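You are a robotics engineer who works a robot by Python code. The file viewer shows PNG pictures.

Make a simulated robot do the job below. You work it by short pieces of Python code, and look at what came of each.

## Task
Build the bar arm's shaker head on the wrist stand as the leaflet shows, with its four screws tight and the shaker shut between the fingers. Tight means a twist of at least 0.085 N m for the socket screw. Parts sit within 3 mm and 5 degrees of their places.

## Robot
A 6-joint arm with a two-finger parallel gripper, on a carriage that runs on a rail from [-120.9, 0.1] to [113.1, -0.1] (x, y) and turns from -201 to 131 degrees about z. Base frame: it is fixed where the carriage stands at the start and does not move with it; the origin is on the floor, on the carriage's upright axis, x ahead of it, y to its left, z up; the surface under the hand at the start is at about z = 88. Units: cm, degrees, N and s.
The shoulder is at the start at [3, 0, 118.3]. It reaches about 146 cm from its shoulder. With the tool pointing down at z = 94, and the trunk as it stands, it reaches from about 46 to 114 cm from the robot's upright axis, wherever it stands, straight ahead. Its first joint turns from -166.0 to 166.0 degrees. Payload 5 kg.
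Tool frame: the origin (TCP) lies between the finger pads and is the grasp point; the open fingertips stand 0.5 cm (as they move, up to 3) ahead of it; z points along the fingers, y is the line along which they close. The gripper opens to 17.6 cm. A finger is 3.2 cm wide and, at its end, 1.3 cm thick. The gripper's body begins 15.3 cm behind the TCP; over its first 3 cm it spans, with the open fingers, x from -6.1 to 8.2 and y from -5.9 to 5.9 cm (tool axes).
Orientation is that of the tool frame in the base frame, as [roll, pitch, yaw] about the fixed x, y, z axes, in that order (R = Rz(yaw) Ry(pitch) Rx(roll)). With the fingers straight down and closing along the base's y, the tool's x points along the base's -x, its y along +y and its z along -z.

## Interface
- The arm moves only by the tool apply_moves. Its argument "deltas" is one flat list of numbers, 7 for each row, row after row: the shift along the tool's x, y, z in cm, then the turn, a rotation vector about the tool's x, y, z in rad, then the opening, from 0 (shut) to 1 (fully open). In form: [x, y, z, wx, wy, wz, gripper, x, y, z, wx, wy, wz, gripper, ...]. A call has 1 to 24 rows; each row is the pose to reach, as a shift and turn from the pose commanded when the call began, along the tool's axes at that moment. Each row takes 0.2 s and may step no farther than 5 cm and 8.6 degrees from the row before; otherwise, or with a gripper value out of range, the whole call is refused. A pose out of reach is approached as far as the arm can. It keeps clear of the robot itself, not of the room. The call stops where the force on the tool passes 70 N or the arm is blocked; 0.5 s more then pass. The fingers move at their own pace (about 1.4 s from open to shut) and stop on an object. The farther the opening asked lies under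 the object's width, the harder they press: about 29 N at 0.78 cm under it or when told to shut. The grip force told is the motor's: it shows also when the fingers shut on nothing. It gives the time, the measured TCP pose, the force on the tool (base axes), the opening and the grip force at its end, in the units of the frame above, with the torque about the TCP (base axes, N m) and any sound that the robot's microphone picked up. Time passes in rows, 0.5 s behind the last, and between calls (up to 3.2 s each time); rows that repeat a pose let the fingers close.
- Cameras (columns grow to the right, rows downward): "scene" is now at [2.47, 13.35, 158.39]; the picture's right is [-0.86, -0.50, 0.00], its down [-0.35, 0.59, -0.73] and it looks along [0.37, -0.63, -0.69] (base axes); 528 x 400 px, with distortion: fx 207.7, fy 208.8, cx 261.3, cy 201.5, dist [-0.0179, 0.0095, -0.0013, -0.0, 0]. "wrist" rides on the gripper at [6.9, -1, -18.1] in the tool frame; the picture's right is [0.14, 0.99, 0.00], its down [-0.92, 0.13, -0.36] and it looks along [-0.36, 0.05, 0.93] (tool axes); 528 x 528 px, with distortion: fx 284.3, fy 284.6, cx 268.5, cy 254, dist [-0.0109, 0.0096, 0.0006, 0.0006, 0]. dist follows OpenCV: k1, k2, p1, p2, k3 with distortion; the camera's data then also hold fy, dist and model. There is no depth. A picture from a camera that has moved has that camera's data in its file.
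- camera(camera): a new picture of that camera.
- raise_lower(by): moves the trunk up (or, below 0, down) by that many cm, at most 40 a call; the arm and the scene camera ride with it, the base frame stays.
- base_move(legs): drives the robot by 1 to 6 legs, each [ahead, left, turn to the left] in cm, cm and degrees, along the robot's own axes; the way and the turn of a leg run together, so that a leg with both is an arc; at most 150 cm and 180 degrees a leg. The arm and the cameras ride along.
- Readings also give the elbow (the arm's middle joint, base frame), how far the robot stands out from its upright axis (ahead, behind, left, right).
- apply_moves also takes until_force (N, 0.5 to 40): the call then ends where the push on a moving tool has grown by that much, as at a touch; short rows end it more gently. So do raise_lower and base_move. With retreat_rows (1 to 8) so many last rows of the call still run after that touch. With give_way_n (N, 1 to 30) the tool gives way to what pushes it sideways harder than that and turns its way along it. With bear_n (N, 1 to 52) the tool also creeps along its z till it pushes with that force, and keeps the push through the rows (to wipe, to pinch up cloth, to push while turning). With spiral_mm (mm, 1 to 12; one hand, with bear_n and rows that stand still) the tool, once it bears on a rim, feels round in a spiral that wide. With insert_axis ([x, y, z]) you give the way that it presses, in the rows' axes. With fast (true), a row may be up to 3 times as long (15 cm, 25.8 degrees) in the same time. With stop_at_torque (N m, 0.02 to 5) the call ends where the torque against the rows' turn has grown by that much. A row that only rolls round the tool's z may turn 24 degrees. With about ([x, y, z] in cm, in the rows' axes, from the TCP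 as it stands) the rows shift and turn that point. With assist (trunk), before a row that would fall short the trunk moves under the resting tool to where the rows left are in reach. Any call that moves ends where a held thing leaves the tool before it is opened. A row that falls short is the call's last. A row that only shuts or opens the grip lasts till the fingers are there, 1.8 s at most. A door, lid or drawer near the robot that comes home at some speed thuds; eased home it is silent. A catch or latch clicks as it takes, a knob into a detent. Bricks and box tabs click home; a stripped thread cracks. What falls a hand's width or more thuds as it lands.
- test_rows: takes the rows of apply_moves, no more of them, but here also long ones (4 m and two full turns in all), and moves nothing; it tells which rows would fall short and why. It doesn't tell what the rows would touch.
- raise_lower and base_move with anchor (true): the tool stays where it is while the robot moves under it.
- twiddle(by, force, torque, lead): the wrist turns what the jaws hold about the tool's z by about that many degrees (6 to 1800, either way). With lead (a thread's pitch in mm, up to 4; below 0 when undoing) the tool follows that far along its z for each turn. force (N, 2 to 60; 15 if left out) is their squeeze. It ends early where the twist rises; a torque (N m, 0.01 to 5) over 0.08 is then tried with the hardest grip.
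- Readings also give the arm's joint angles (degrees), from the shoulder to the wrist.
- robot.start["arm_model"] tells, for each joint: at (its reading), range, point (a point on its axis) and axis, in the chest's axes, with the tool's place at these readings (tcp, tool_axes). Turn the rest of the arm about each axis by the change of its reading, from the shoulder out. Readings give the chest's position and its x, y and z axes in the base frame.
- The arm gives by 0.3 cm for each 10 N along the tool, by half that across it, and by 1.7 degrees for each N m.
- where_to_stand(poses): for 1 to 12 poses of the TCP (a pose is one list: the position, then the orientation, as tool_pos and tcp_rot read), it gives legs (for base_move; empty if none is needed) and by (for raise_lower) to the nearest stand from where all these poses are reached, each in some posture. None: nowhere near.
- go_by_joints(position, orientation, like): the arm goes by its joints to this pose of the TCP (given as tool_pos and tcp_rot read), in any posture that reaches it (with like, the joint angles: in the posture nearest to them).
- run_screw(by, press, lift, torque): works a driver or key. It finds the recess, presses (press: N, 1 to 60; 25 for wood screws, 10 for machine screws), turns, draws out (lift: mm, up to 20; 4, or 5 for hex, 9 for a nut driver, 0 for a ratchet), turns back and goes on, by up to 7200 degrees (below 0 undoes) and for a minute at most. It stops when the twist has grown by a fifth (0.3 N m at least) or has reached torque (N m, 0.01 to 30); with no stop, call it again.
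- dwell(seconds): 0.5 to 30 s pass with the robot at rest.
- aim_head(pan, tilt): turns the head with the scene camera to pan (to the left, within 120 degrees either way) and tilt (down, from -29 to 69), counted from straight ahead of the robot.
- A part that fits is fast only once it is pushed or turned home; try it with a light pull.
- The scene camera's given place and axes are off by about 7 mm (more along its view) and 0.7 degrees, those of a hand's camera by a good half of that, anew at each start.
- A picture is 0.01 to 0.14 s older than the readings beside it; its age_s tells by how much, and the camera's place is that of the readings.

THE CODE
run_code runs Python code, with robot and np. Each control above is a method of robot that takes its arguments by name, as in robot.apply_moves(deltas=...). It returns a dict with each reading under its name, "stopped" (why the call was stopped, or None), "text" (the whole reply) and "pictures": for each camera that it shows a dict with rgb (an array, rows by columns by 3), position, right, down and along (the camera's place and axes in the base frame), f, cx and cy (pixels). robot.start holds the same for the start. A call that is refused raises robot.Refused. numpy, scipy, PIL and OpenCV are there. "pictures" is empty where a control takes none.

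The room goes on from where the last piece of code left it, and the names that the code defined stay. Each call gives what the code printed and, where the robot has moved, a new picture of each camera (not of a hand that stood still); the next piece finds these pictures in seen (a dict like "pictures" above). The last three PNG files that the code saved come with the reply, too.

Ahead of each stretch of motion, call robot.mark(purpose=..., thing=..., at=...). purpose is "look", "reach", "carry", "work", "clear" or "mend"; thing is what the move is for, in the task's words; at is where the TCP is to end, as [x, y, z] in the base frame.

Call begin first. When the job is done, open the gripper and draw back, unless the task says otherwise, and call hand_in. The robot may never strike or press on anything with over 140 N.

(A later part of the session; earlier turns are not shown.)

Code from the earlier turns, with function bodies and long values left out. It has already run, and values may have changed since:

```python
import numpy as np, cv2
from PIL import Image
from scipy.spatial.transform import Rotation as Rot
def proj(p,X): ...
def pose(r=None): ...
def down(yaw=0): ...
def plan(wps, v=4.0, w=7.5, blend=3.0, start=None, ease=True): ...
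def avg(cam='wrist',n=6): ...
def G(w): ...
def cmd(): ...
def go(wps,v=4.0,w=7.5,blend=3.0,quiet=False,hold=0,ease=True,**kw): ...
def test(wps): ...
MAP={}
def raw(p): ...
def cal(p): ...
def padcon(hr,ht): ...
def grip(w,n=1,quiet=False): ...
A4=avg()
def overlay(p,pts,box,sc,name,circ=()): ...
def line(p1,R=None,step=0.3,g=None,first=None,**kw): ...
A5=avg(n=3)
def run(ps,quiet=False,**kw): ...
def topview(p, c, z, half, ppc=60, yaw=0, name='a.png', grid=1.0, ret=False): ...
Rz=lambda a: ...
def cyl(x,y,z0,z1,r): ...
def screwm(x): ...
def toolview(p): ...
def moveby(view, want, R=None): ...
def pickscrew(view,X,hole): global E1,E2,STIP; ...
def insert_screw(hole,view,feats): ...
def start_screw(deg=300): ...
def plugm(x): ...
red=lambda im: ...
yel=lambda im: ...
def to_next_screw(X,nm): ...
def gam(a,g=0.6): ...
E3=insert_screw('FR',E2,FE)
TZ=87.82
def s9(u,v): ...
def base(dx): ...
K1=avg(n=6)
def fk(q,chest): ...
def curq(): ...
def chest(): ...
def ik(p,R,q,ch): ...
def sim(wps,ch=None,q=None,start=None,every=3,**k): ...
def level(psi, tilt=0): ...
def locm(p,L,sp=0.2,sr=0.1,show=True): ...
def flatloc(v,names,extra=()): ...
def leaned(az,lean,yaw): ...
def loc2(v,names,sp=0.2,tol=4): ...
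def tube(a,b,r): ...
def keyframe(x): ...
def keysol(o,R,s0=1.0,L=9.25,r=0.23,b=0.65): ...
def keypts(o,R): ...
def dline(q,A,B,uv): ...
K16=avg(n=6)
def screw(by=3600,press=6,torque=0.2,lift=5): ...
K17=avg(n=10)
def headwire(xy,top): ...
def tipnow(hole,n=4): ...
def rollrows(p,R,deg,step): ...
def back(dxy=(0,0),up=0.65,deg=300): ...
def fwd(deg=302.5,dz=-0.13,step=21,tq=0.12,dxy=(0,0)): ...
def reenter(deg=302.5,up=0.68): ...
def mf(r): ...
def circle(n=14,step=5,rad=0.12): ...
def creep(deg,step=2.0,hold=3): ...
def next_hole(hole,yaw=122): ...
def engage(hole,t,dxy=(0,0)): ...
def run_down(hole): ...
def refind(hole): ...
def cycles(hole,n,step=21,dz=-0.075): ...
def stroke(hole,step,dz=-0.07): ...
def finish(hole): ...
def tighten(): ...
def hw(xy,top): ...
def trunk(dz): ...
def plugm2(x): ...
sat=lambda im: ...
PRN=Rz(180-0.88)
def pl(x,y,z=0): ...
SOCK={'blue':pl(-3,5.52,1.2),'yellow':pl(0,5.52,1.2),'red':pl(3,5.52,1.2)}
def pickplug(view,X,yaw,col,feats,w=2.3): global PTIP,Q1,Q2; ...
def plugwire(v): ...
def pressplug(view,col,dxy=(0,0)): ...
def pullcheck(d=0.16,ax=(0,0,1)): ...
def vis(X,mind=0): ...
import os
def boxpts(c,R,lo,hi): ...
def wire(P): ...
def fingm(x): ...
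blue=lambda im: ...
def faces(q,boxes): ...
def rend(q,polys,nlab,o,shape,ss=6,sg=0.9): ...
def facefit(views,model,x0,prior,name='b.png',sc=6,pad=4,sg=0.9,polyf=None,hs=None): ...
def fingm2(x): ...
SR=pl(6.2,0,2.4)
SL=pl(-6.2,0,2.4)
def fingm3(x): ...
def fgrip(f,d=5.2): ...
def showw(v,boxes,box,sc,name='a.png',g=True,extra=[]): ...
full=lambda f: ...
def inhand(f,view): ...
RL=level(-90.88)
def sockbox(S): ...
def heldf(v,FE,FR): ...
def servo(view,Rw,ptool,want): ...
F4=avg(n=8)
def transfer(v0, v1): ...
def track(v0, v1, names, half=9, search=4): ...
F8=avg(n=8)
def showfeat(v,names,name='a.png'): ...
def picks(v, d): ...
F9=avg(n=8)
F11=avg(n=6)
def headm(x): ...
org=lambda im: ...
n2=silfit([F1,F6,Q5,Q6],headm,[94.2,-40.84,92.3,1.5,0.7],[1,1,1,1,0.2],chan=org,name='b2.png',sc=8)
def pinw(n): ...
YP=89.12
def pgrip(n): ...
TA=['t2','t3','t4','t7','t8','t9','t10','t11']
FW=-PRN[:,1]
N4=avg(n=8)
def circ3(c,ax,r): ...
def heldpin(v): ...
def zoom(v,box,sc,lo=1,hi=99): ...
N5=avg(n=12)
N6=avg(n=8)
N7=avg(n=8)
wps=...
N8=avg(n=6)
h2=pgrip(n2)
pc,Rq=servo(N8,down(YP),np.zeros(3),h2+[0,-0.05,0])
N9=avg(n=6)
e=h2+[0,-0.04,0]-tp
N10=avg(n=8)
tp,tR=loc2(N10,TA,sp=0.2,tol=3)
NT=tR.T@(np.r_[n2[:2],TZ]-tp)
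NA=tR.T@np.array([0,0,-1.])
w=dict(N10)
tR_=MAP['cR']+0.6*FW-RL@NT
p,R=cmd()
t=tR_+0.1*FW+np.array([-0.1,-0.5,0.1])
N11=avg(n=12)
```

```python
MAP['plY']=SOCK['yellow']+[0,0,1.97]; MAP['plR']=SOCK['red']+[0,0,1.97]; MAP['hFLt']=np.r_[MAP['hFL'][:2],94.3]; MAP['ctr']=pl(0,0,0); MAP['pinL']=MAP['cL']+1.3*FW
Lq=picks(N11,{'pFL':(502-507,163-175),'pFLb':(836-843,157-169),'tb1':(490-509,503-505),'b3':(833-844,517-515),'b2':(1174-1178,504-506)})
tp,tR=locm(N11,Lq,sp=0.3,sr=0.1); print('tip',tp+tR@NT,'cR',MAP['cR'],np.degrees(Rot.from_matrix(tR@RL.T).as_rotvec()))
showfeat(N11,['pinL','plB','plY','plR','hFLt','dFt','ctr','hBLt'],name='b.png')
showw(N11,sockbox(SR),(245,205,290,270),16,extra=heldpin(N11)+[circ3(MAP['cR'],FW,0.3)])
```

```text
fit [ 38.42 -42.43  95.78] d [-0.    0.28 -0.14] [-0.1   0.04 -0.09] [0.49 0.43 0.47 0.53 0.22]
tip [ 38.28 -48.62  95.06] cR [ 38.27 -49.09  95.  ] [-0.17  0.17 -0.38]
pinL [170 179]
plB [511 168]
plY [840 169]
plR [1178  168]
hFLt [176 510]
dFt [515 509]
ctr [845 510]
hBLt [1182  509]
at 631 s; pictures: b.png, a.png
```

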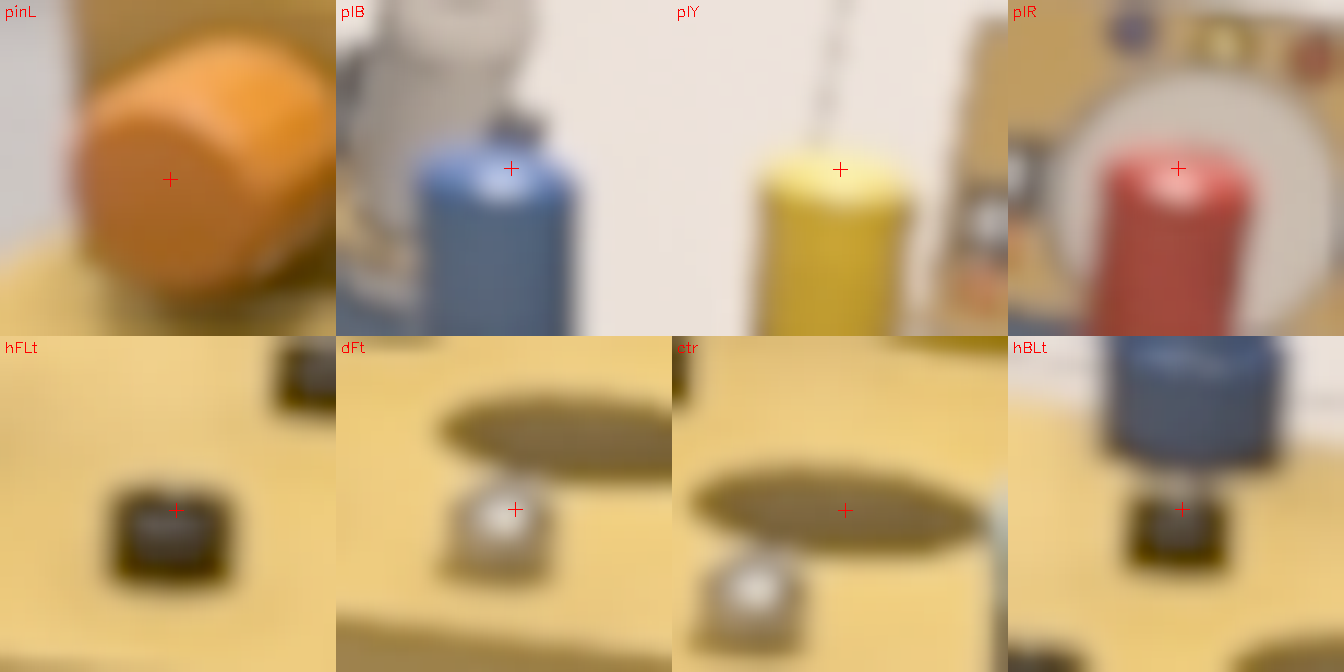

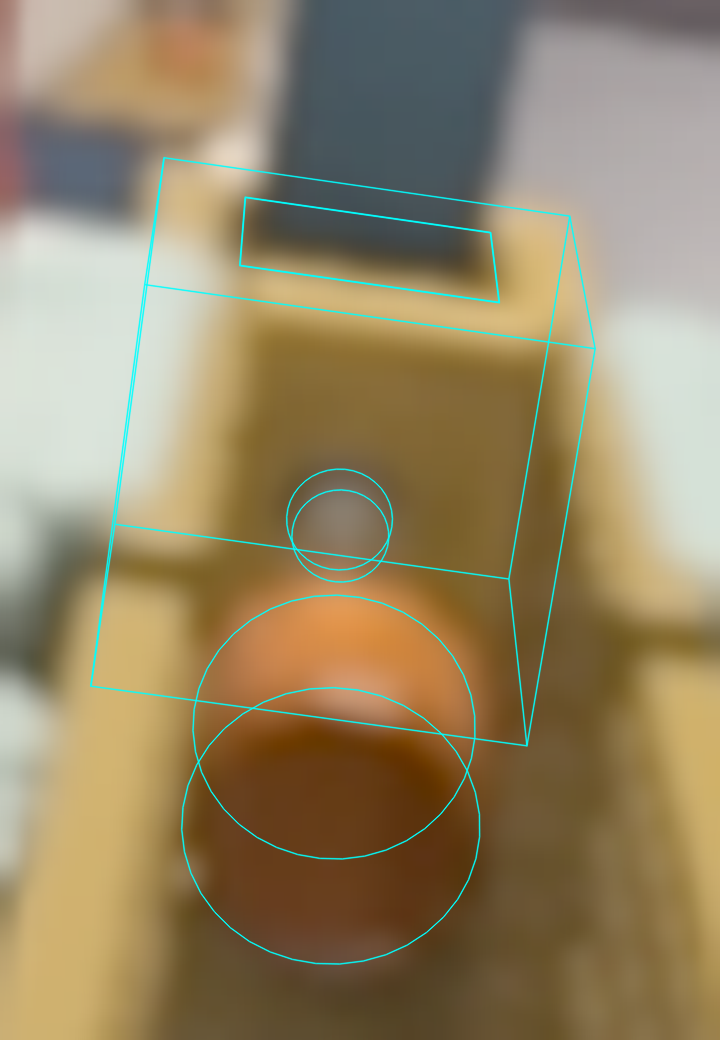

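```python
robot.mark(purpose='work',thing='second lock pin',at=[38.35,-45.9,95.75])
p,R=cmd(); p0=pose()[0]; d=np.array([0.0,0,-0.06])
r=line(p+d-4.2*FW,step=0.2,first=p+d-0.15*FW,until_force=9)
print(pose()[0]-p0)
N12=avg(n=8); transfer(N11,N12); LG=['pFL','pFLb','b3','b2','hFLt','dFt','pinL','hBLt']
tp,tR=locm(N12,track(N11,N12,LG,half=7),sp=0.4,sr=0.15); print('tip',tp+tR@NT,'cR',MAP['cR'],np.degrees(Rot.from_matrix(tR@RL.T).as_rotvec()))
showw(N12,[],(240,210,295,275),12,extra=heldpin(N12)+[circ3(MAP['cR'],FW,0.3)])
```

```text
{'time': 635.6, 'stopped': "stopped in row 20: the force on the tool changed by as much as was asked; the commanded pose now lies on the row's line, as far along as the tool got", 'tool_pos': [38.29, -46.05, 96.01], 'tcp_rot': [66.5, -89.9, 22.4], 'ft_force': [0.7, 2.8, 0.0], 'moment': [0.03, -0.01, -0.01], 'width': 1.47, 'gripper_force': 28.8, 'joint angles': [18.0, 76.5, 0.0, 138.4, -104.1, 99.7, 33.6]}
  > joints allow a turn about the tool's z of: [130.0, -200.0]
  > stopped in row 20: the force on the tool changed by as much as was asked; the commanded pose now lies on the row's line, as far along as the tool got
[-0.18 -3.31  0.03]
['pFL', 'pFLb', 'b3', 'hFLt', 'pinL']
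fit [ 38.38 -45.89  95.73] d [ 0.11  0.11 -0.23] [ 0.02 -0.    0.01] [0.39 0.06 0.19 0.22 0.85]
tip [ 38.26 -52.07  94.97] cR [ 38.27 -49.09  95.  ] [ 0.06  0.09 -0.2 ]
at 636 s; pictures: scene, wrist, a.png
```

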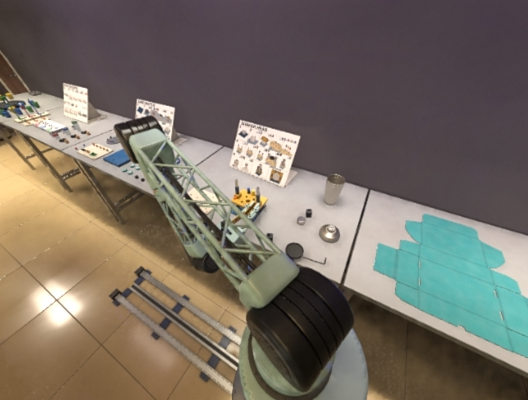

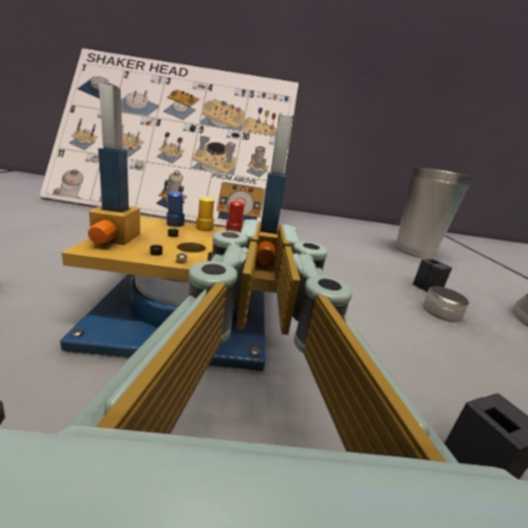

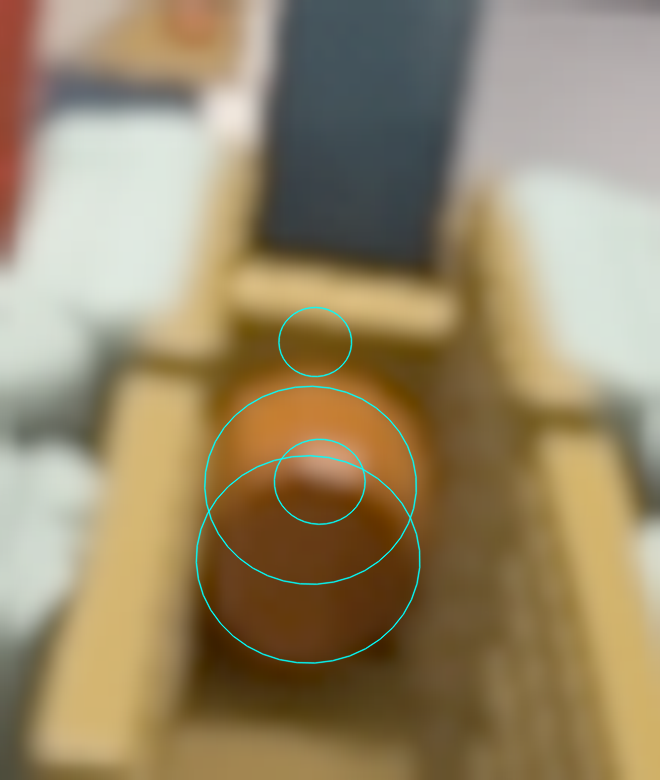

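```python
V={k:v for k,v in globals().items() if isinstance(v,dict) and 'rgb' in v and 'position' in v}
print(vis([25.5,-38.3,91])[:25]); print(vis([15.5,-61,90])[:25])
def cropsg(L,half=30,sc=5,name='b.png',n=4):
    ims=[]
    for k,X in L:
        p=V[k] if isinstance(k,str) else k; uv=proj(cal(p),np.array(X,float))[0].round().astype(int); o=np.clip(uv-half,0,528-2*half)
        I=zoom(p,(o[0],o[1],o[0]+2*half,o[1]+2*half),sc,0.5,99.5).copy()
        if isinstance(k,str): cv2.putText(I,k,(4,16),0,0.6,(255,0,0),2)
        ims.append(I)
    ims+=[np.zeros_like(ims[0])]*(-len(ims)%n)
    Image.fromarray(np.vstack([np.hstack(ims[i:i+n]) for i in range(0,len(ims),n)])).save(name)
cropsg([(k[1],[25.5,-38.3,90.2]) for k in vis([25.5,-38.3,91])[:12]],half=50,sc=3,name='b1.png')
cropsg([(k[1],[15.5,-61,89.8]) for k in vis([15.5,-61,90])[:12]],half=30,sc=5,name='b2.png')
```

```text
[(18.2, 'N11', [457, 375], True), (18.8, 'A5', [486, 35], True), (19.6, 'B3', [21, 21], True), (21.5, 'A4', [458, 48], True), (23.4, 'Q2', [506, 63], True), (23.4, 'Q7', [506, 63], True), (28.9, 'K17', [483, 133], True), (28.9, 'K17g', [483, 133], True), (29.0, 'K16', [474, 112], True), (30.9, 'E5', [384, 362], True), (31.2, 'E3', [383, 356], True), (32.4, 'E2', [377, 352], True), (32.6, 'E4', [378, 350], True), (36.6, 'KP', [219, 392], False), (36.8, 'K1', [219, 388], False), (38.2, 'K19', [161, 348], True), (40.7, 'W0', [409, 14], True)]
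[(31.8, 'KP', [38, 282], False), (32.0, 'K1', [42, 275], False), (35.9, 'F11', [435, 307], True), (36.7, 'F10', [427, 323], True), (36.9, 'F9', [427, 324], True), (37.1, 'N12', [432, 275], True), (37.6, 'F8', [422, 326], True), (38.0, 'F4', [513, 334], True), (38.5, 'F3', [510, 336], True), (38.5, 'N7', [517, 284], True), (40.4, 'N11', [418, 265], True), (40.8, 'N5', [502, 277], True), (41.3, 'N4', [499, 276], True), (41.3, 'N4b', [499, 276], True), (44.7, 'K19', [304, 417], True)]
at 636 s; pictures: b1.png, b2.png
```

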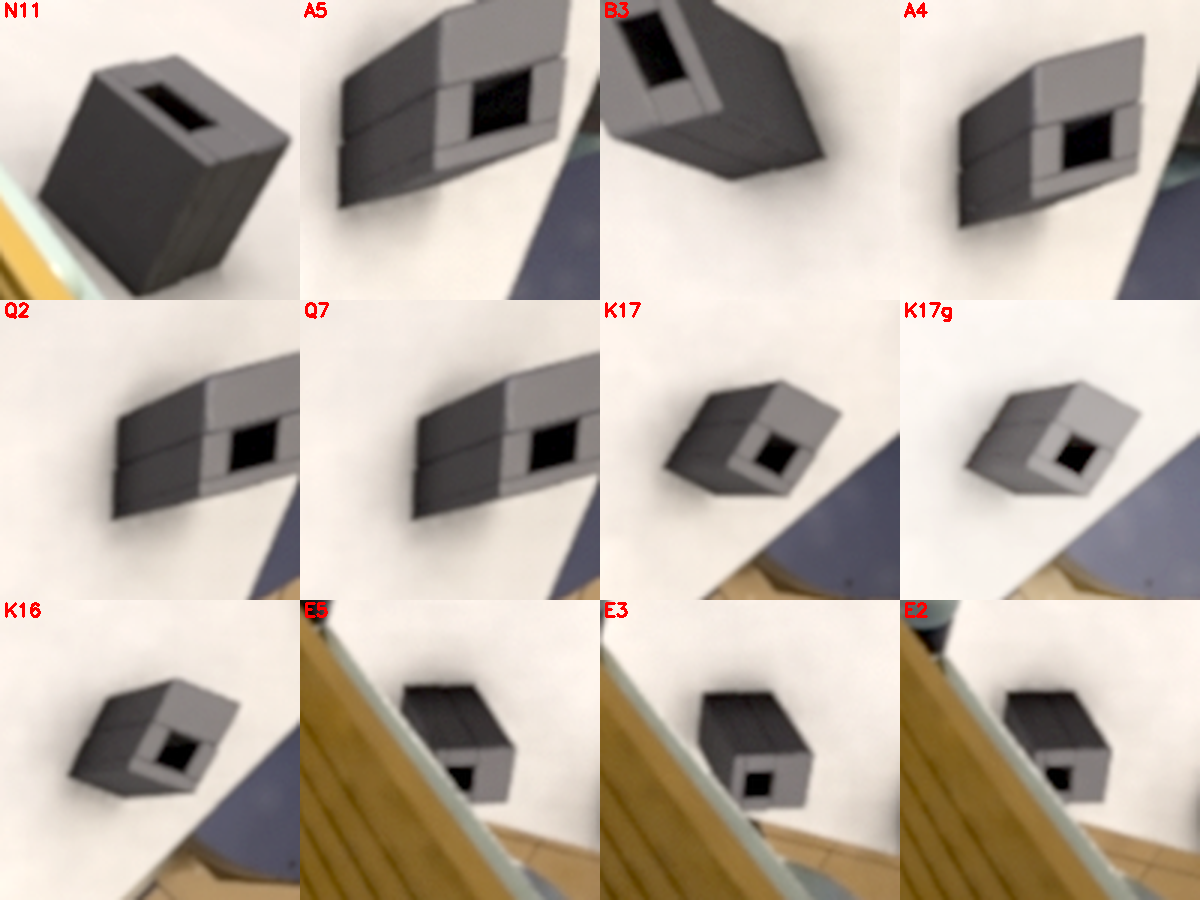

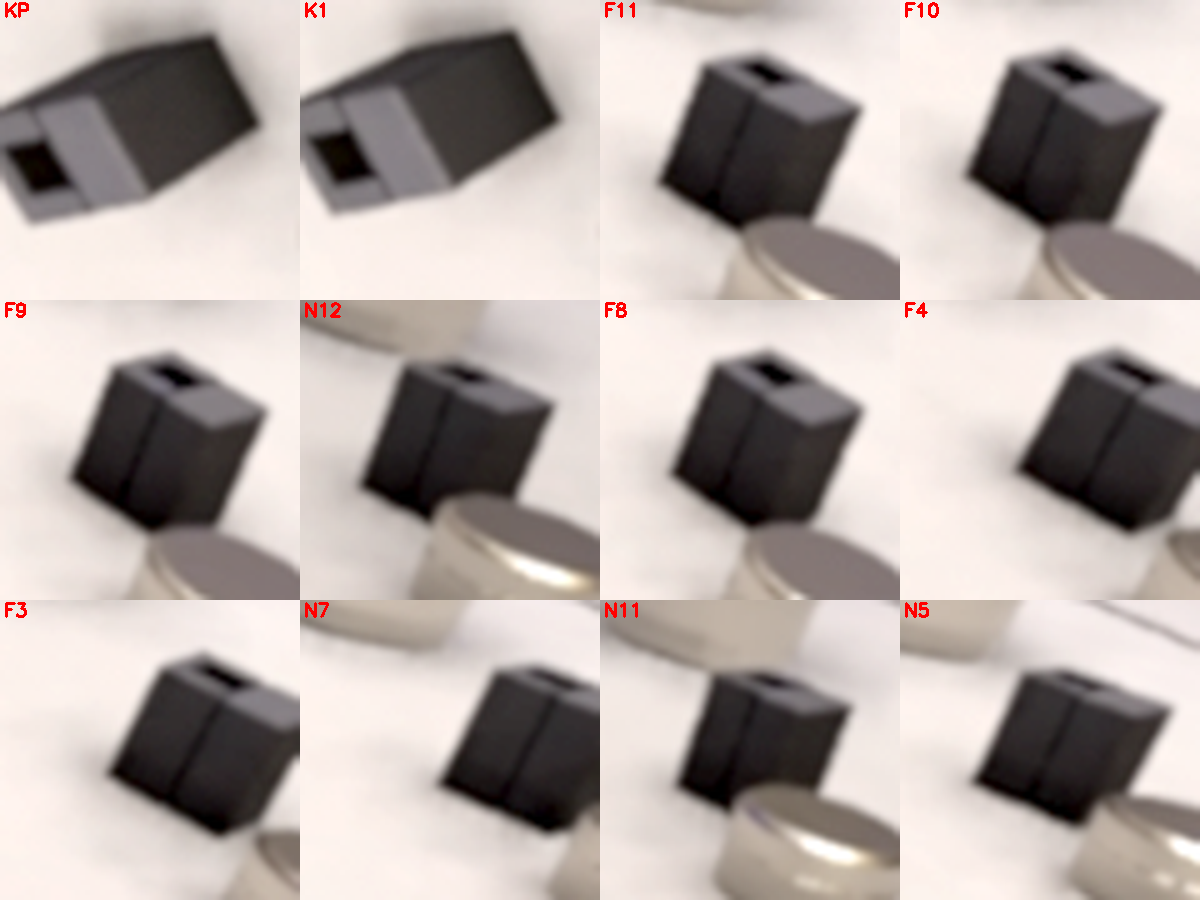

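```python
def padbox(x): return boxpts([x[0],x[1],TZ],Rz(x[2]),[-x[3],-x[5]/2,0],[x[4],x[5]/2,x[6]])
def padpoly(q,x):
    P=padbox(x); R=Rz(x[2]); c=np.array([x[0],x[1],TZ+x[6]])
    return faces(q,[P])+[(10,np.array([c+R@[a*x[7]/2,b*x[8]/2,0] for a,b in [(1,1),(1,-1),(-1,-1),(-1,1)]]))]
topview(A4,(25.5,-38.3),TZ+4,2.5,ppc=80,name='b1.png',grid=0.5); topview(K1,(15.5,-61),TZ+4,2.5,ppc=80,name='b2.png',grid=0.5); topview(E3,(25.5,-38.3),TZ+4,2.5,ppc=80,name='a.png',grid=0.5)
```

```text
at 636 s; pictures: b1.png, b2.png, a.png
```

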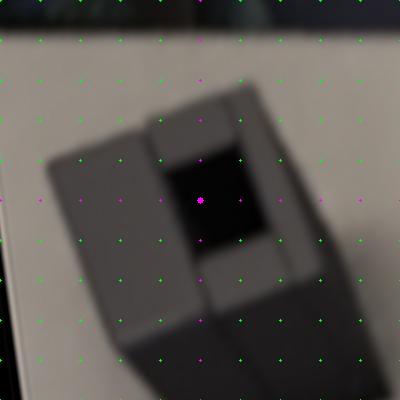

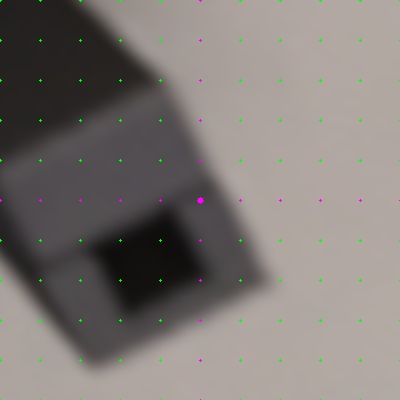

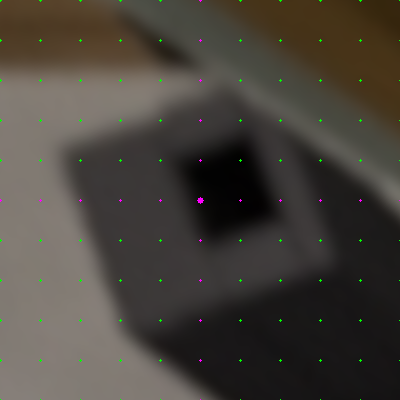

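```python
d1=facefit([N11,A4,A5,K16,K17,E3],None,[25.75,-38.3,201,0.85,1.8,2.5,4.0,0.95,1.2],[1,1,9,.5,.5,.5,.5,.5,.5],polyf=padpoly,name='b1.png',sc=3,pad=2); print(d1)
d2=facefit([K1,F11,F9,F4,N5],None,np.r_[14.85,-61.8,117,d1[3:]],[1,1,9,.01,.01,.01,.01,.01,.01],polyf=padpoly,name='b2.png',sc=4,pad=2); print(d2)
```

```text
[ 25.59 -38.15 201.71   0.94   1.88   2.54   3.7    1.03   1.21]
[ 15.09 -62.07 118.09   0.95   1.86   2.48   3.71   1.09   1.23]
at 636 s; pictures: b1.png, b2.png
```

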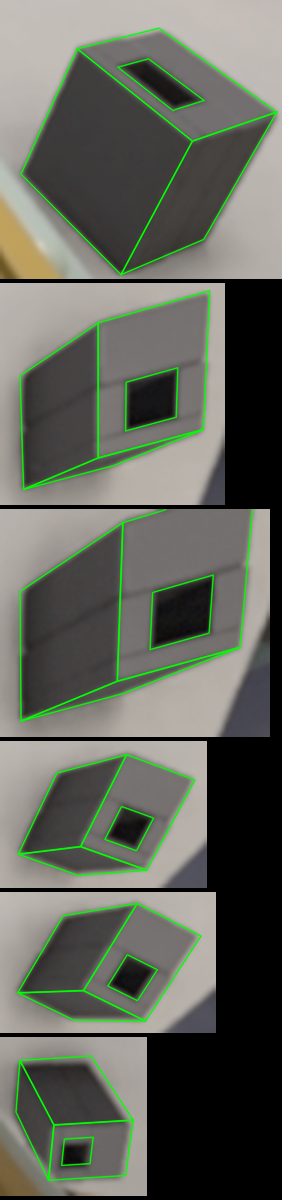

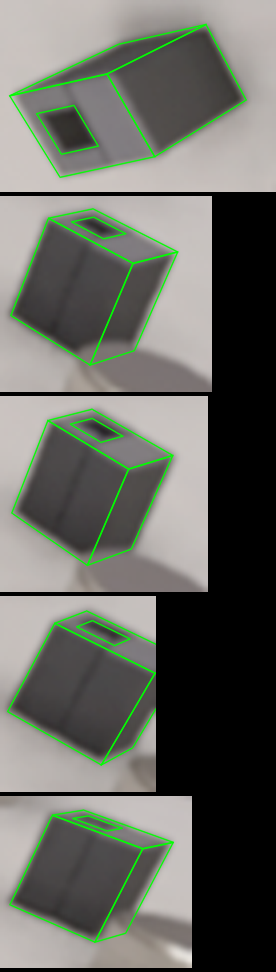

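```python
def steelm(x): return [boxpts([x[0],x[1],0],PRN,[-x[3]/2,-x[4]/2,100.8],[x[3]/2,x[4]/2,x[2]])]
sL=facefit([F8,F9,F11,N11,N12],steelm,[SL[0],SL[1],104.8,0.85,1.15],[1,1,1,.5,.5],name='b1.png',sc=4,pad=2); print(sL,SL)
sR=facefit([N4,N5,N6,N7,N11,N12],steelm,[SR[0],SR[1],104.8,0.85,1.15],[1,1,1,.5,.5],name='b2.png',sc=4,pad=2); print(sR,SR)
p,R=cmd(); k1=np.r_[d1[:2],TZ+3.7-1.6+2.98]
wps=[(p+[0,4.2,0.3],R,0),(np.array([34,-39.5,100.5]),level(-105,45),0),(k1+[0,0,6],down(21.7),0),(k1,down(21.7),0)]
sim(wps,v=3,w=6,blend=1.5,every=2); test(wps)
```

```text
[ 50.32 -50.12 105.12   0.8    1.11] [ 50.65 -50.78  96.2 ]
[ 38.22 -50.73 104.95   0.84   1.29] [ 38.25 -50.59  96.2 ]
0 [ 38.2 -44.5  95.9] [  16.   77.  139. -102.   99.   35.] step 2 
2 [ 37.7 -41.5  96.7] [  12.   73.  142. -101.   91.   35.] step 6 
4 [ 36.6 -41.   97.7] [  13.   64.  146. -105.   79.   32.] step 6 
6 [ 35.6 -40.4  98.8] [  16.   56.  148. -108.   67.   27.] step 6 BAD
7 [ 35.1 -40.1  99.3] [  17.   51.  148. -108.   61.   23.] step 6 BAD
8 [ 34.6 -39.8  99.9] [  20.   47.  148. -108.   55.   19.] step 6 BAD
9 [ 34.1 -39.6 100.4] [  22.   43.  148. -107.   48.   15.] step 6 BAD
10 [ 33.4 -39.4 100.4] [  24.   41.  147. -106.   44.   14.] step 5 BAD
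12 [ 32.  -39.2 100.1] [  29.   38.  146. -103.   36.   14.] step 4 
14 [ 30.6 -39.   99.8] [  34.   36.  145. -100.   27.   14.] step 4 
16 [ 29.2 -38.7  99.6] [ 40.  34. 145. -95.  20.  12.] step 4 
18 [ 27.8 -38.5  99.3] [ 46.  33. 145. -87.  12.   6.] step 5 
20 [ 26.4 -38.3  99. ] [ 52.  32. 144. -59.   5. -20.] step 20 
22 [ 25.6 -38.2  96.3] [ 56.  35. 144.  -7.   0. -71.] step 3 
24 [ 25.6 -38.2  92.9] [ 56.  40. 145.   0.  -4. -78.] step 1 
max step 51.650720481779544
would fall short: row 2, 3 (row 2: joint 3 at its end (1 is at the shoulder); short by 2.9 cm and 20.0 degrees; another posture of the arm reaches the last pose; with assist the robot looks for a place from which the rows are in reach)
at 636 s; pictures: scene, wrist, b1.png, b2.png
```

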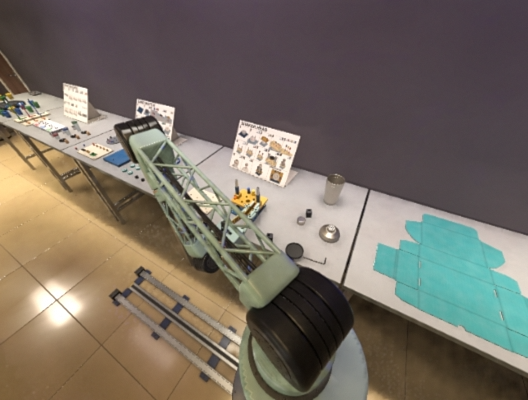

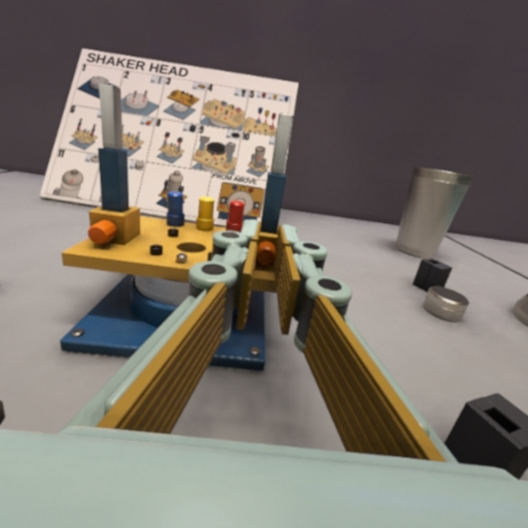

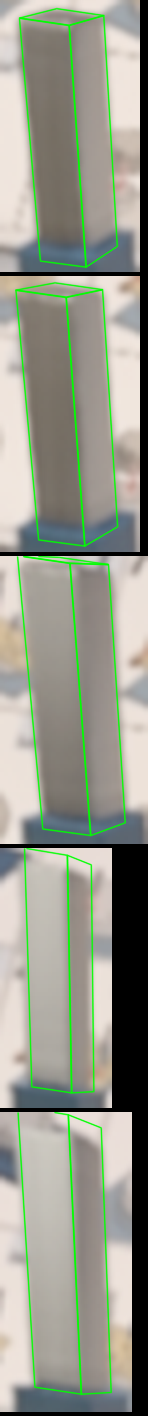

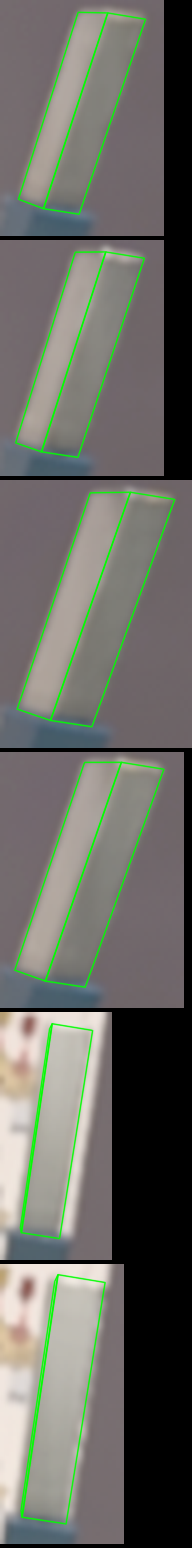

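```python
p,R=cmd()
wps=[(p+[0,4.2,0.3],R,0),(np.r_[k1[0]+16,k1[1],99.0],down(21.7),0)]
sim(wps,v=3,w=6,blend=1.5,every=2); test([wps[0],(np.array([40,-40,97.7]),Rot.from_rotvec(0.5*Rot.from_matrix(down(21.7)@R.T).as_rotvec()).as_matrix()@R,0),wps[1]])
```

```text
0 [ 38.2 -44.5  95.9] [  16.   77.  139. -102.   99.   35.] step 2 
2 [ 38.4 -41.6  96.3] [ 12.  73. 140. -99.  90.  36.] step 6 
4 [ 38.8 -41.2  96.6] [ 12.  66. 140. -99.  79.  34.] step 6 
6 [ 39.2 -40.8  96.9] [ 13.  59. 139. -98.  68.  32.] step 5 
8 [ 39.5 -40.4  97.2] [ 16.  52. 139. -96.  57.  29.] step 5 
10 [ 39.9 -40.   97.5] [ 19.  47. 137. -93.  47.  26.] step 5 
12 [ 40.3 -39.6  97.9] [ 24.  42. 136. -88.  37.  20.] step 5 
14 [ 40.6 -39.2  98.2] [ 28.  39. 135. -79.  27.  12.] step 5 
16 [ 41.  -38.8  98.5] [ 34.  36. 133. -62.  19.  -4.] step 10 
18 [ 41.4 -38.4  98.8] [ 39.  35. 132. -27.  13. -38.] step 20 
20 [ 41.6 -38.2  99. ] [ 42.  35. 131.  -0.  14. -64.] step 9 
max step 19.90834820025392
every row is in reach
at 636 s; pictures: scene, wrist
```

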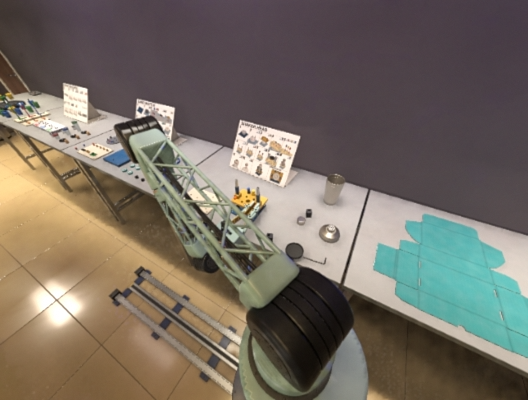

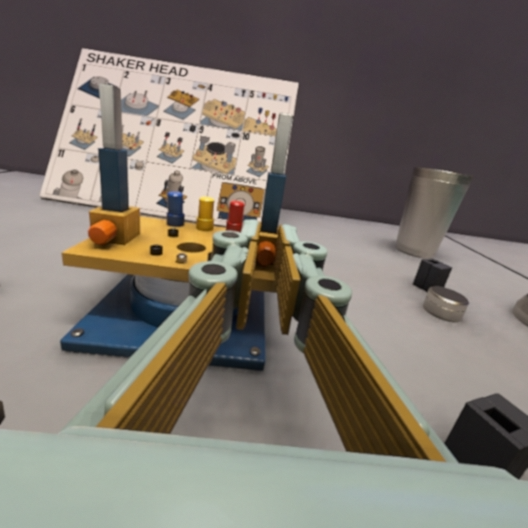

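```python
robot.mark(purpose='clear',thing='second lock pin',at=[38.3,-41.8,96.3])
p,R=cmd(); r=run([(p,R,G(2.3))],quiet=True)
robot.mark(purpose='reach',thing='first pad',at=k1.round(1).tolist())
r=go([(p+[0,4.4,0.3],R,G(2.3)),(np.r_[k1[0]+18,k1[1],97.5],down(21.7),G(3.8))],v=3,w=5.5,blend=1.5)
r=base(-18)
D10=avg(n=6)
def padw(x):
    R=Rz(x[2]); c=np.array([x[0],x[1],TZ+x[6]])
    return [padbox(x),boxpts(c,R,[-x[7]/2,-x[8]/2,-0.001],[x[7]/2,x[8]/2,0])]
showw(D10,padw(d1),(200,150,340,290),7)
```

```text
{'time': 641.9, 'stopped': None, 'tool_pos': [43.8, -38.36, 97.61], 'tcp_rot': [180.0, -0.3, -158.5], 'ft_force': [0.0, -0.4, 0.4], 'moment': [0.01, -0.02, -0.01], 'width': 3.77, 'gripper_force': 0.1, 'joint angles': [40.9, 37.0, 0.0, 129.3, -0.9, 13.9, -61.6]}
  > joints allow a turn about the tool's z of: [230.0, -110.0]
{'time': 643.6, 'stopped': None, 'tool_pos': [25.97, -38.27, 97.65], 'tcp_rot': [180.0, -0.1, -158.4], 'ft_force': [-0.3, 0.4, -0.6], 'moment': [-0.02, -0.02, -0.01], 'width': 3.77, 'gripper_force': 0.1, 'joint angles': [40.9, 37.0, 0.0, 129.3, -0.8, 13.9, -61.8]}
[-20.84, 0.2, -0.1] [-20.97, 0.0, 126.28] [[1.0, -0.0003, 0.0001], [0.0003, 1.0, 0.0], [-0.0001, 0.0, 1.0]]
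at 644 s; pictures: scene, wrist, a.png
```

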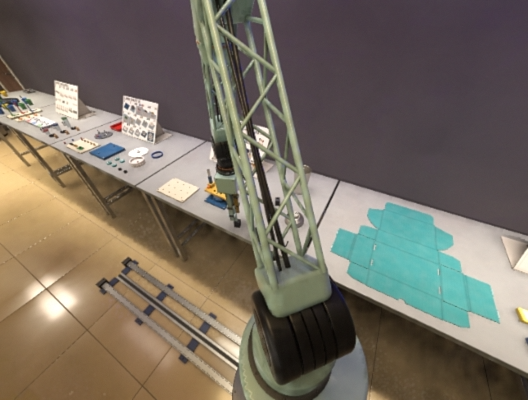

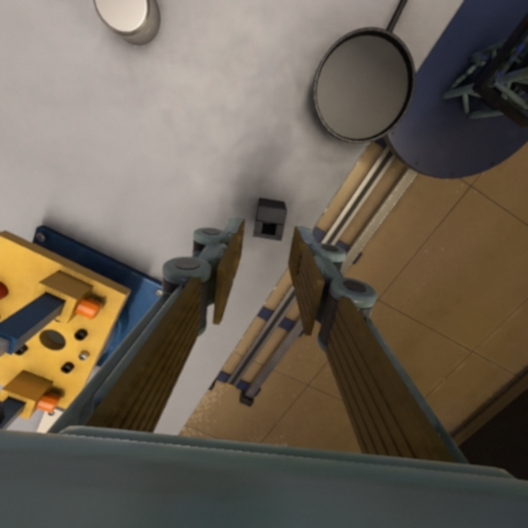

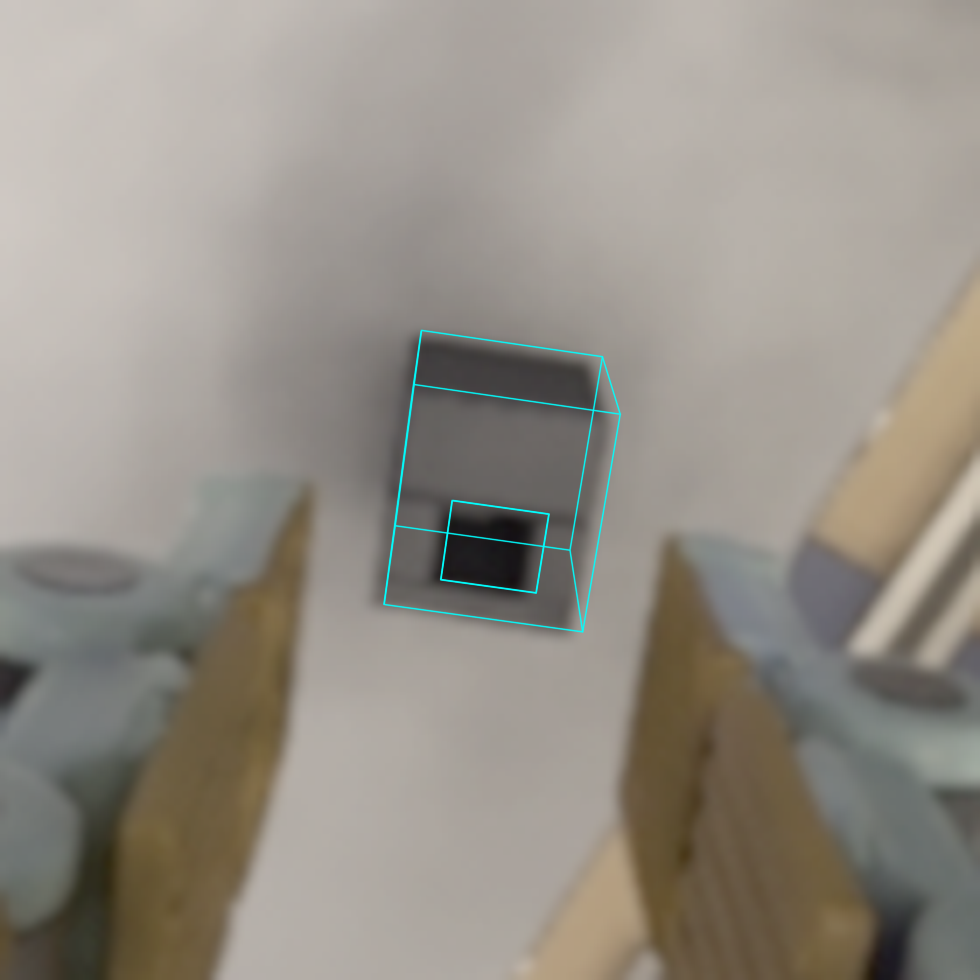

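```python
print(loc2(D10,['b1','b2','hFL','hFR','dFt','hBL'],sp=0.3,tol=4))
PD=np.array([0.94,1.87,2.52,3.7,1.03,1.21])
def padfit(views,x0,name='b.png'):
    return np.r_[facefit(views,None,x0[:3],[1,1,9],polyf=lambda q,x:padpoly(q,np.r_[x,PD]),name=name,sc=10,pad=2),PD]
e1=padfit([D10],d1); print(e1)
k1=np.r_[e1[:2],TZ+1.7+2.98]
pc,Rq=servo(D10,down(e1[2]-180),np.zeros(3),k1); p,R=cmd()
r=go([(np.r_[pc[:2],p[2]-1.5],Rq,G(3.8)),(pc,Rq,G(3.8))],v=1.6,blend=0.5,quiet=True)
r=grip(2.0,quiet=True); r=grip(0)
D11=avg(n=10); transfer(D10,D11); print(loc2(D11,['b1','b2','hFL','hFR','dFt','hBL'],sp=0.3,tol=3))
showw(D11,padw(e1),(225,190,315,280),10)
```

```text
['b1', 'b2', 'hFL', 'hFR', 'hBL']
fit [ 25.95 -38.25  97.57] d [-0.02  0.01  0.  ] [-0.23  0.04  0.06] [0.47 0.39 0.18 0.17 0.42]
(array([ 25.95, -38.25,  97.57]), array([[-0.93, -0.37, -0.  ],
       [-0.37,  0.93, -0.  ],
       [ 0.  , -0.  , -1.  ]]))
[ 25.67 -38.27 202.28   0.94   1.87   2.52   3.7    1.03   1.21]
{'time': 647.0, 'stopped': None, 'tool_pos': [25.5, -38.35, 92.48], 'tcp_rot': [179.7, 0.1, -157.8], 'ft_force': [0.1, -0.3, -0.5], 'moment': [0.02, 0.0, 0.0], 'width': 2.62, 'gripper_force': 27.9, 'joint angles': [41.4, 41.9, 0.0, 129.6, 1.8, 8.6, -65.4]}
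  > mean force: [0.06, 0.01, -0.08]
  > joints allow a turn about the tool's z of: [240.0, -110.0]
['b2', 'hFL', 'hFR', 'dFt']
fit [ 25.81 -38.38  92.38] d [ 0.25 -0.02 -0.06] [-0.03 -0.01  0.05] [0.12 0.37 0.24 1.89]
(array([ 25.81, -38.38,  92.38]), array([[-0.93, -0.38,  0.  ],
       [-0.38,  0.93,  0.01],
       [-0.  ,  0.  , -1.  ]]))
at 647 s; pictures: scene, wrist, b.png, a.png
```

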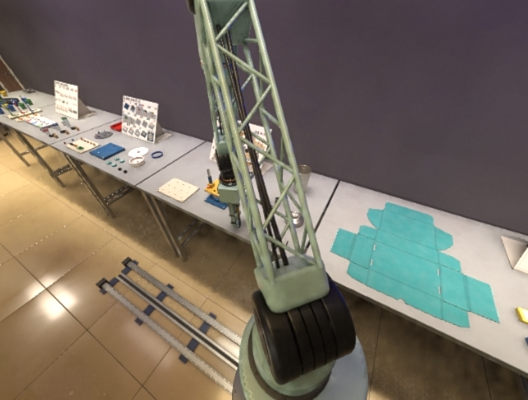

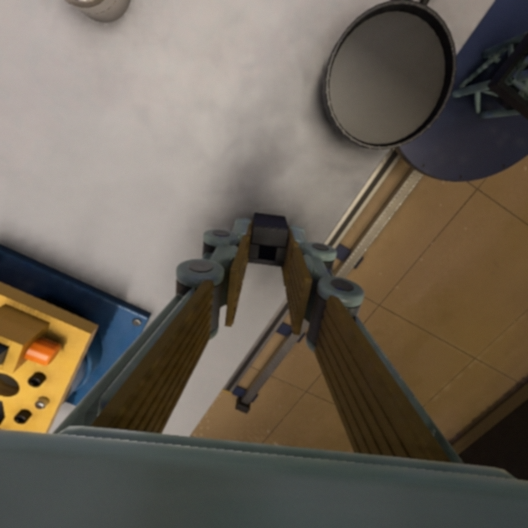

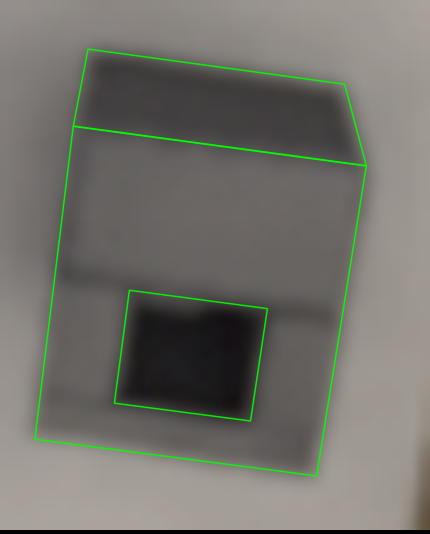

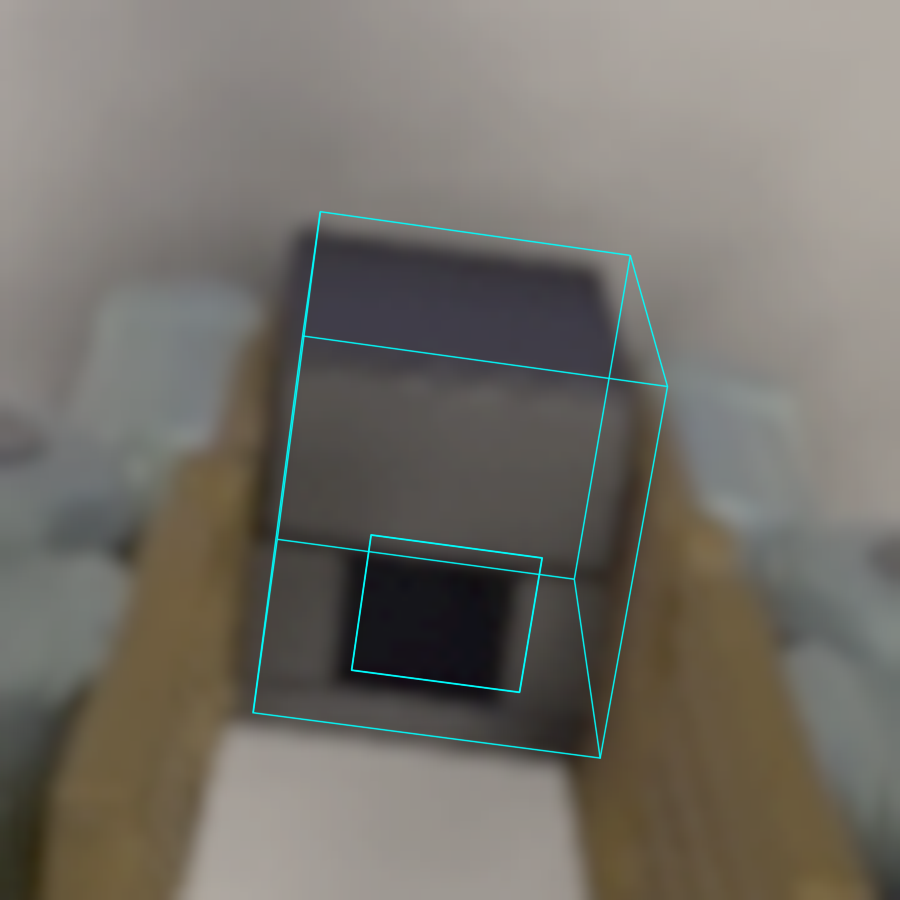

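```python
D11.pop('fit',None)
e1b=padfit([D11],np.r_[e1[:2]+[-0.15,-0.1],202.2]); print(e1b)
tp,tR=raw(D11); PH=tR.T@(np.r_[e1b[:2],TZ]-tp); PR_=tR.T@Rz(e1b[2]); print(PH,PR_.round(3))
RD=down(-0.88); top=np.r_[SL[:2],104.8]
tgt=top+[0,0,0.9]-RD@PH; print(tgt)
robot.mark(purpose='carry',thing='first pad',at=[float(tgt[0]),float(tgt[1]),105.5])
p,R=cmd()
wps=[(p+[0,0,7],R,0),(np.array([38,-41.5,109.0]),down(10),0),(tgt+[-0.5,1.0,2.0],RD,0),(tgt,RD,0)]
for a,Ra,g in plan(wps,3.3,6,1.5,start=cmd()): print(a.round(1),(a+Ra@PH).round(1))
```

```text
[ 25.61 -38.34 205.26   0.94   1.87   2.52   3.7    1.03   1.21]
[-0.05 -0.03  4.61] [[ 1.   -0.05 -0.  ]
 [-0.05 -1.    0.01]
 [-0.   -0.01 -1.  ]]
[ 50.6  -50.75 110.31]
[ 25.5 -38.1  94.2] [ 25.6 -38.1  89.6]
[ 25.5 -38.1  97.4] [ 25.6 -38.1  92.8]
[ 26.3 -38.3 100.1] [ 26.4 -38.3  95.5]
[ 28.8 -39.  102. ] [ 28.8 -39.   97.4]
[ 31.2 -39.6 103.8] [ 31.3 -39.7  99.2]
[ 33.7 -40.3 105.7] [ 33.7 -40.3 101.1]
[ 36.2 -41.  107.6] [ 36.2 -41.  103. ]
[ 38.7 -42.  109.2] [ 38.7 -42.  104.6]
[ 41.2 -43.7 109.9] [ 41.3 -43.7 105.3]
[ 43.8 -45.4 110.6] [ 43.8 -45.5 106. ]
[ 46.3 -47.2 111.3] [ 46.4 -47.2 106.7]
[ 48.9 -48.9 112. ] [ 48.9 -48.9 107.4]
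[ 50.3 -50.2 111.4] [ 50.4 -50.2 106.8]
[ 50.6 -50.7 110.3] [ 50.6 -50.8 105.7]
at 647 s; pictures: b.png
```

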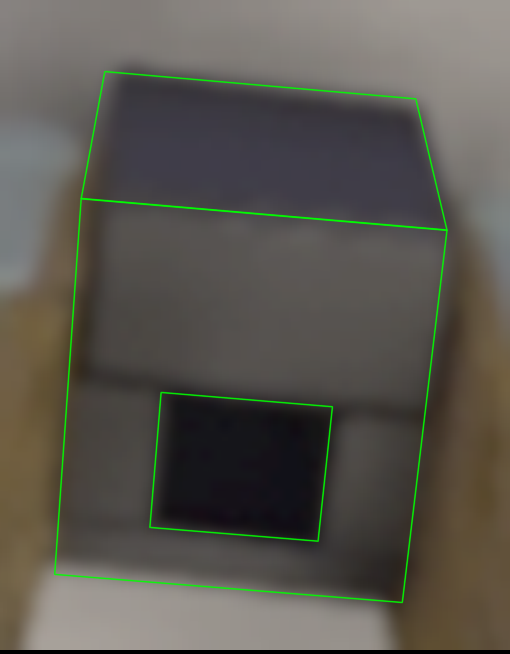

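```python
PH=np.array([-0.07,0,4.61]); PR_=np.diag([1.,-1,-1])
r=go(wps,v=3.3,w=6,blend=1.5)
D12=avg(n=10); print(loc2(D12,['t1','t2','t4','t5','t6','t11','tb1','tb2','hFL','hFR','hBR','hBL','dRt','dFt','b1','b2'],sp=0.3,tol=4))
def heldpad(v):
    tp,tR=v['fit']; c=tp+tR@PH; R=tR@PR_
    return [boxpts(c,R,[-0.94,-1.26,0],[1.87,1.26,3.7]),boxpts(c,R,[-.5,-.6,3.699],[.5,.6,3.7])]
def fingw(S): return [boxpts(np.r_[S[:2],93.8],PRN,[-.7,-.75,2.4],[.7,.75,7]),boxpts(np.r_[S[:2],93.8],PRN,[-.4,-.6,7],[.4,.6,11])]
showw(D12,heldpad(D12)+fingw(SL)+fingw(SR)+sockbox(SL)[:1]+sockbox(SR)[:1],(215,20,325,290),4.5)
```

```text
{'time': 650.7, 'stopped': None, 'tool_pos': [50.77, -50.96, 110.26], 'tcp_rot': [-179.9, -0.2, 179.0], 'ft_force': [0.2, 0.3, -0.6], 'moment': [0.0, -0.01, -0.01], 'width': 2.62, 'gripper_force': 27.9, 'joint angles': [36.4, 42.5, 0.0, 88.7, -0.3, 48.9, -35.2]}
  > joints allow a turn about the tool's z of: [200.0, -130.0]
['t1', 't2', 't11', 'tb2', 'hFL', 'hFR', 'hBR', 'hBL', 'dRt', 'dFt', 'b2']
fit [ 50.65 -50.94 110.32] d [-0.08 -0.04  0.05] [ 0.02 -0.11 -0.02] [0.22 0.22 3.71 3.53 0.3  0.24 0.08 0.1  0.25 0.13 0.41]
(array([ 50.65, -50.94, 110.32]), array([[-1.  ,  0.02, -0.  ],
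       [ 0.02,  1.  , -0.  ],
       [ 0.  , -0.  , -1.  ]]))
at 651 s; pictures: scene, wrist, a.png
```

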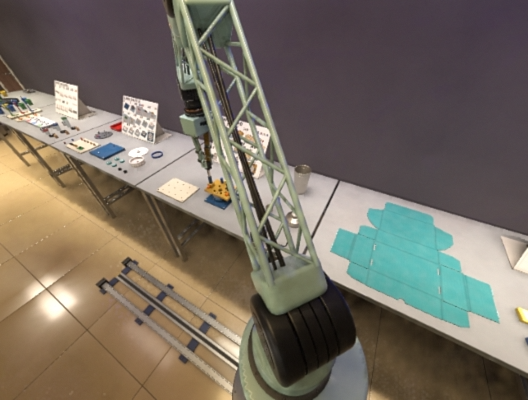

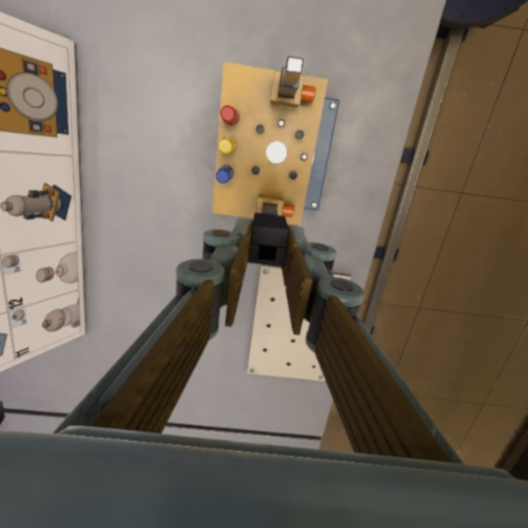

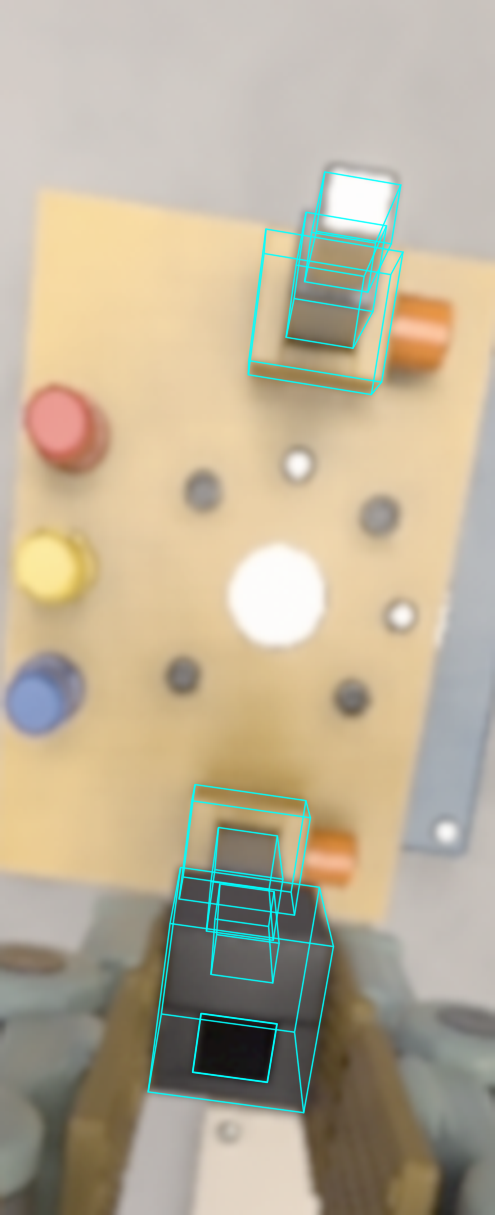

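```python
loc2(D12,['t1','t2','hFL','hFR','hBR','hBL','dRt','dFt','b2','b3','tb1'],sp=0.3,tol=2)
def tile(L,name='a.png'):
    ims=[]
    for v,boxes,X,h,sc in L:
        uv=proj(cal(v),np.array(X))[0].round().astype(int); showw(v,boxes,(uv[0]-h[0],uv[1]-h[1],uv[0]+h[0],uv[1]+h[1]),sc,name='t.png'); ims.append(np.array(Image.open('t.png')))
    H=max(i.shape[0] for i in ims); Image.fromarray(np.hstack([np.pad(i,((0,H-i.shape[0]),(0,4),(0,0))) for i in ims])).save(name); os.remove('t.png')
XL=np.r_[SL[:2],101.8]
tile([(v,fingw(SL),XL,(22,52),8) for v in [N7,N11,N12]])
tile([(D12,fingw(SR),np.r_[SR[:2],104.8],(18,18),16)],'b.png')
```

```text
['t1', 't2', 'hFL', 'hFR', 'hBR', 'hBL', 'dRt', 'dFt', 'b2', 'b3']
fit [ 50.66 -50.93 110.28] d [-0.07 -0.02  0.01] [-0.03 -0.07 -0.01] [0.03 0.   0.32 0.26 0.05 0.13 0.26 0.11 0.38 0.11]
at 651 s; pictures: a.png, b.png
```

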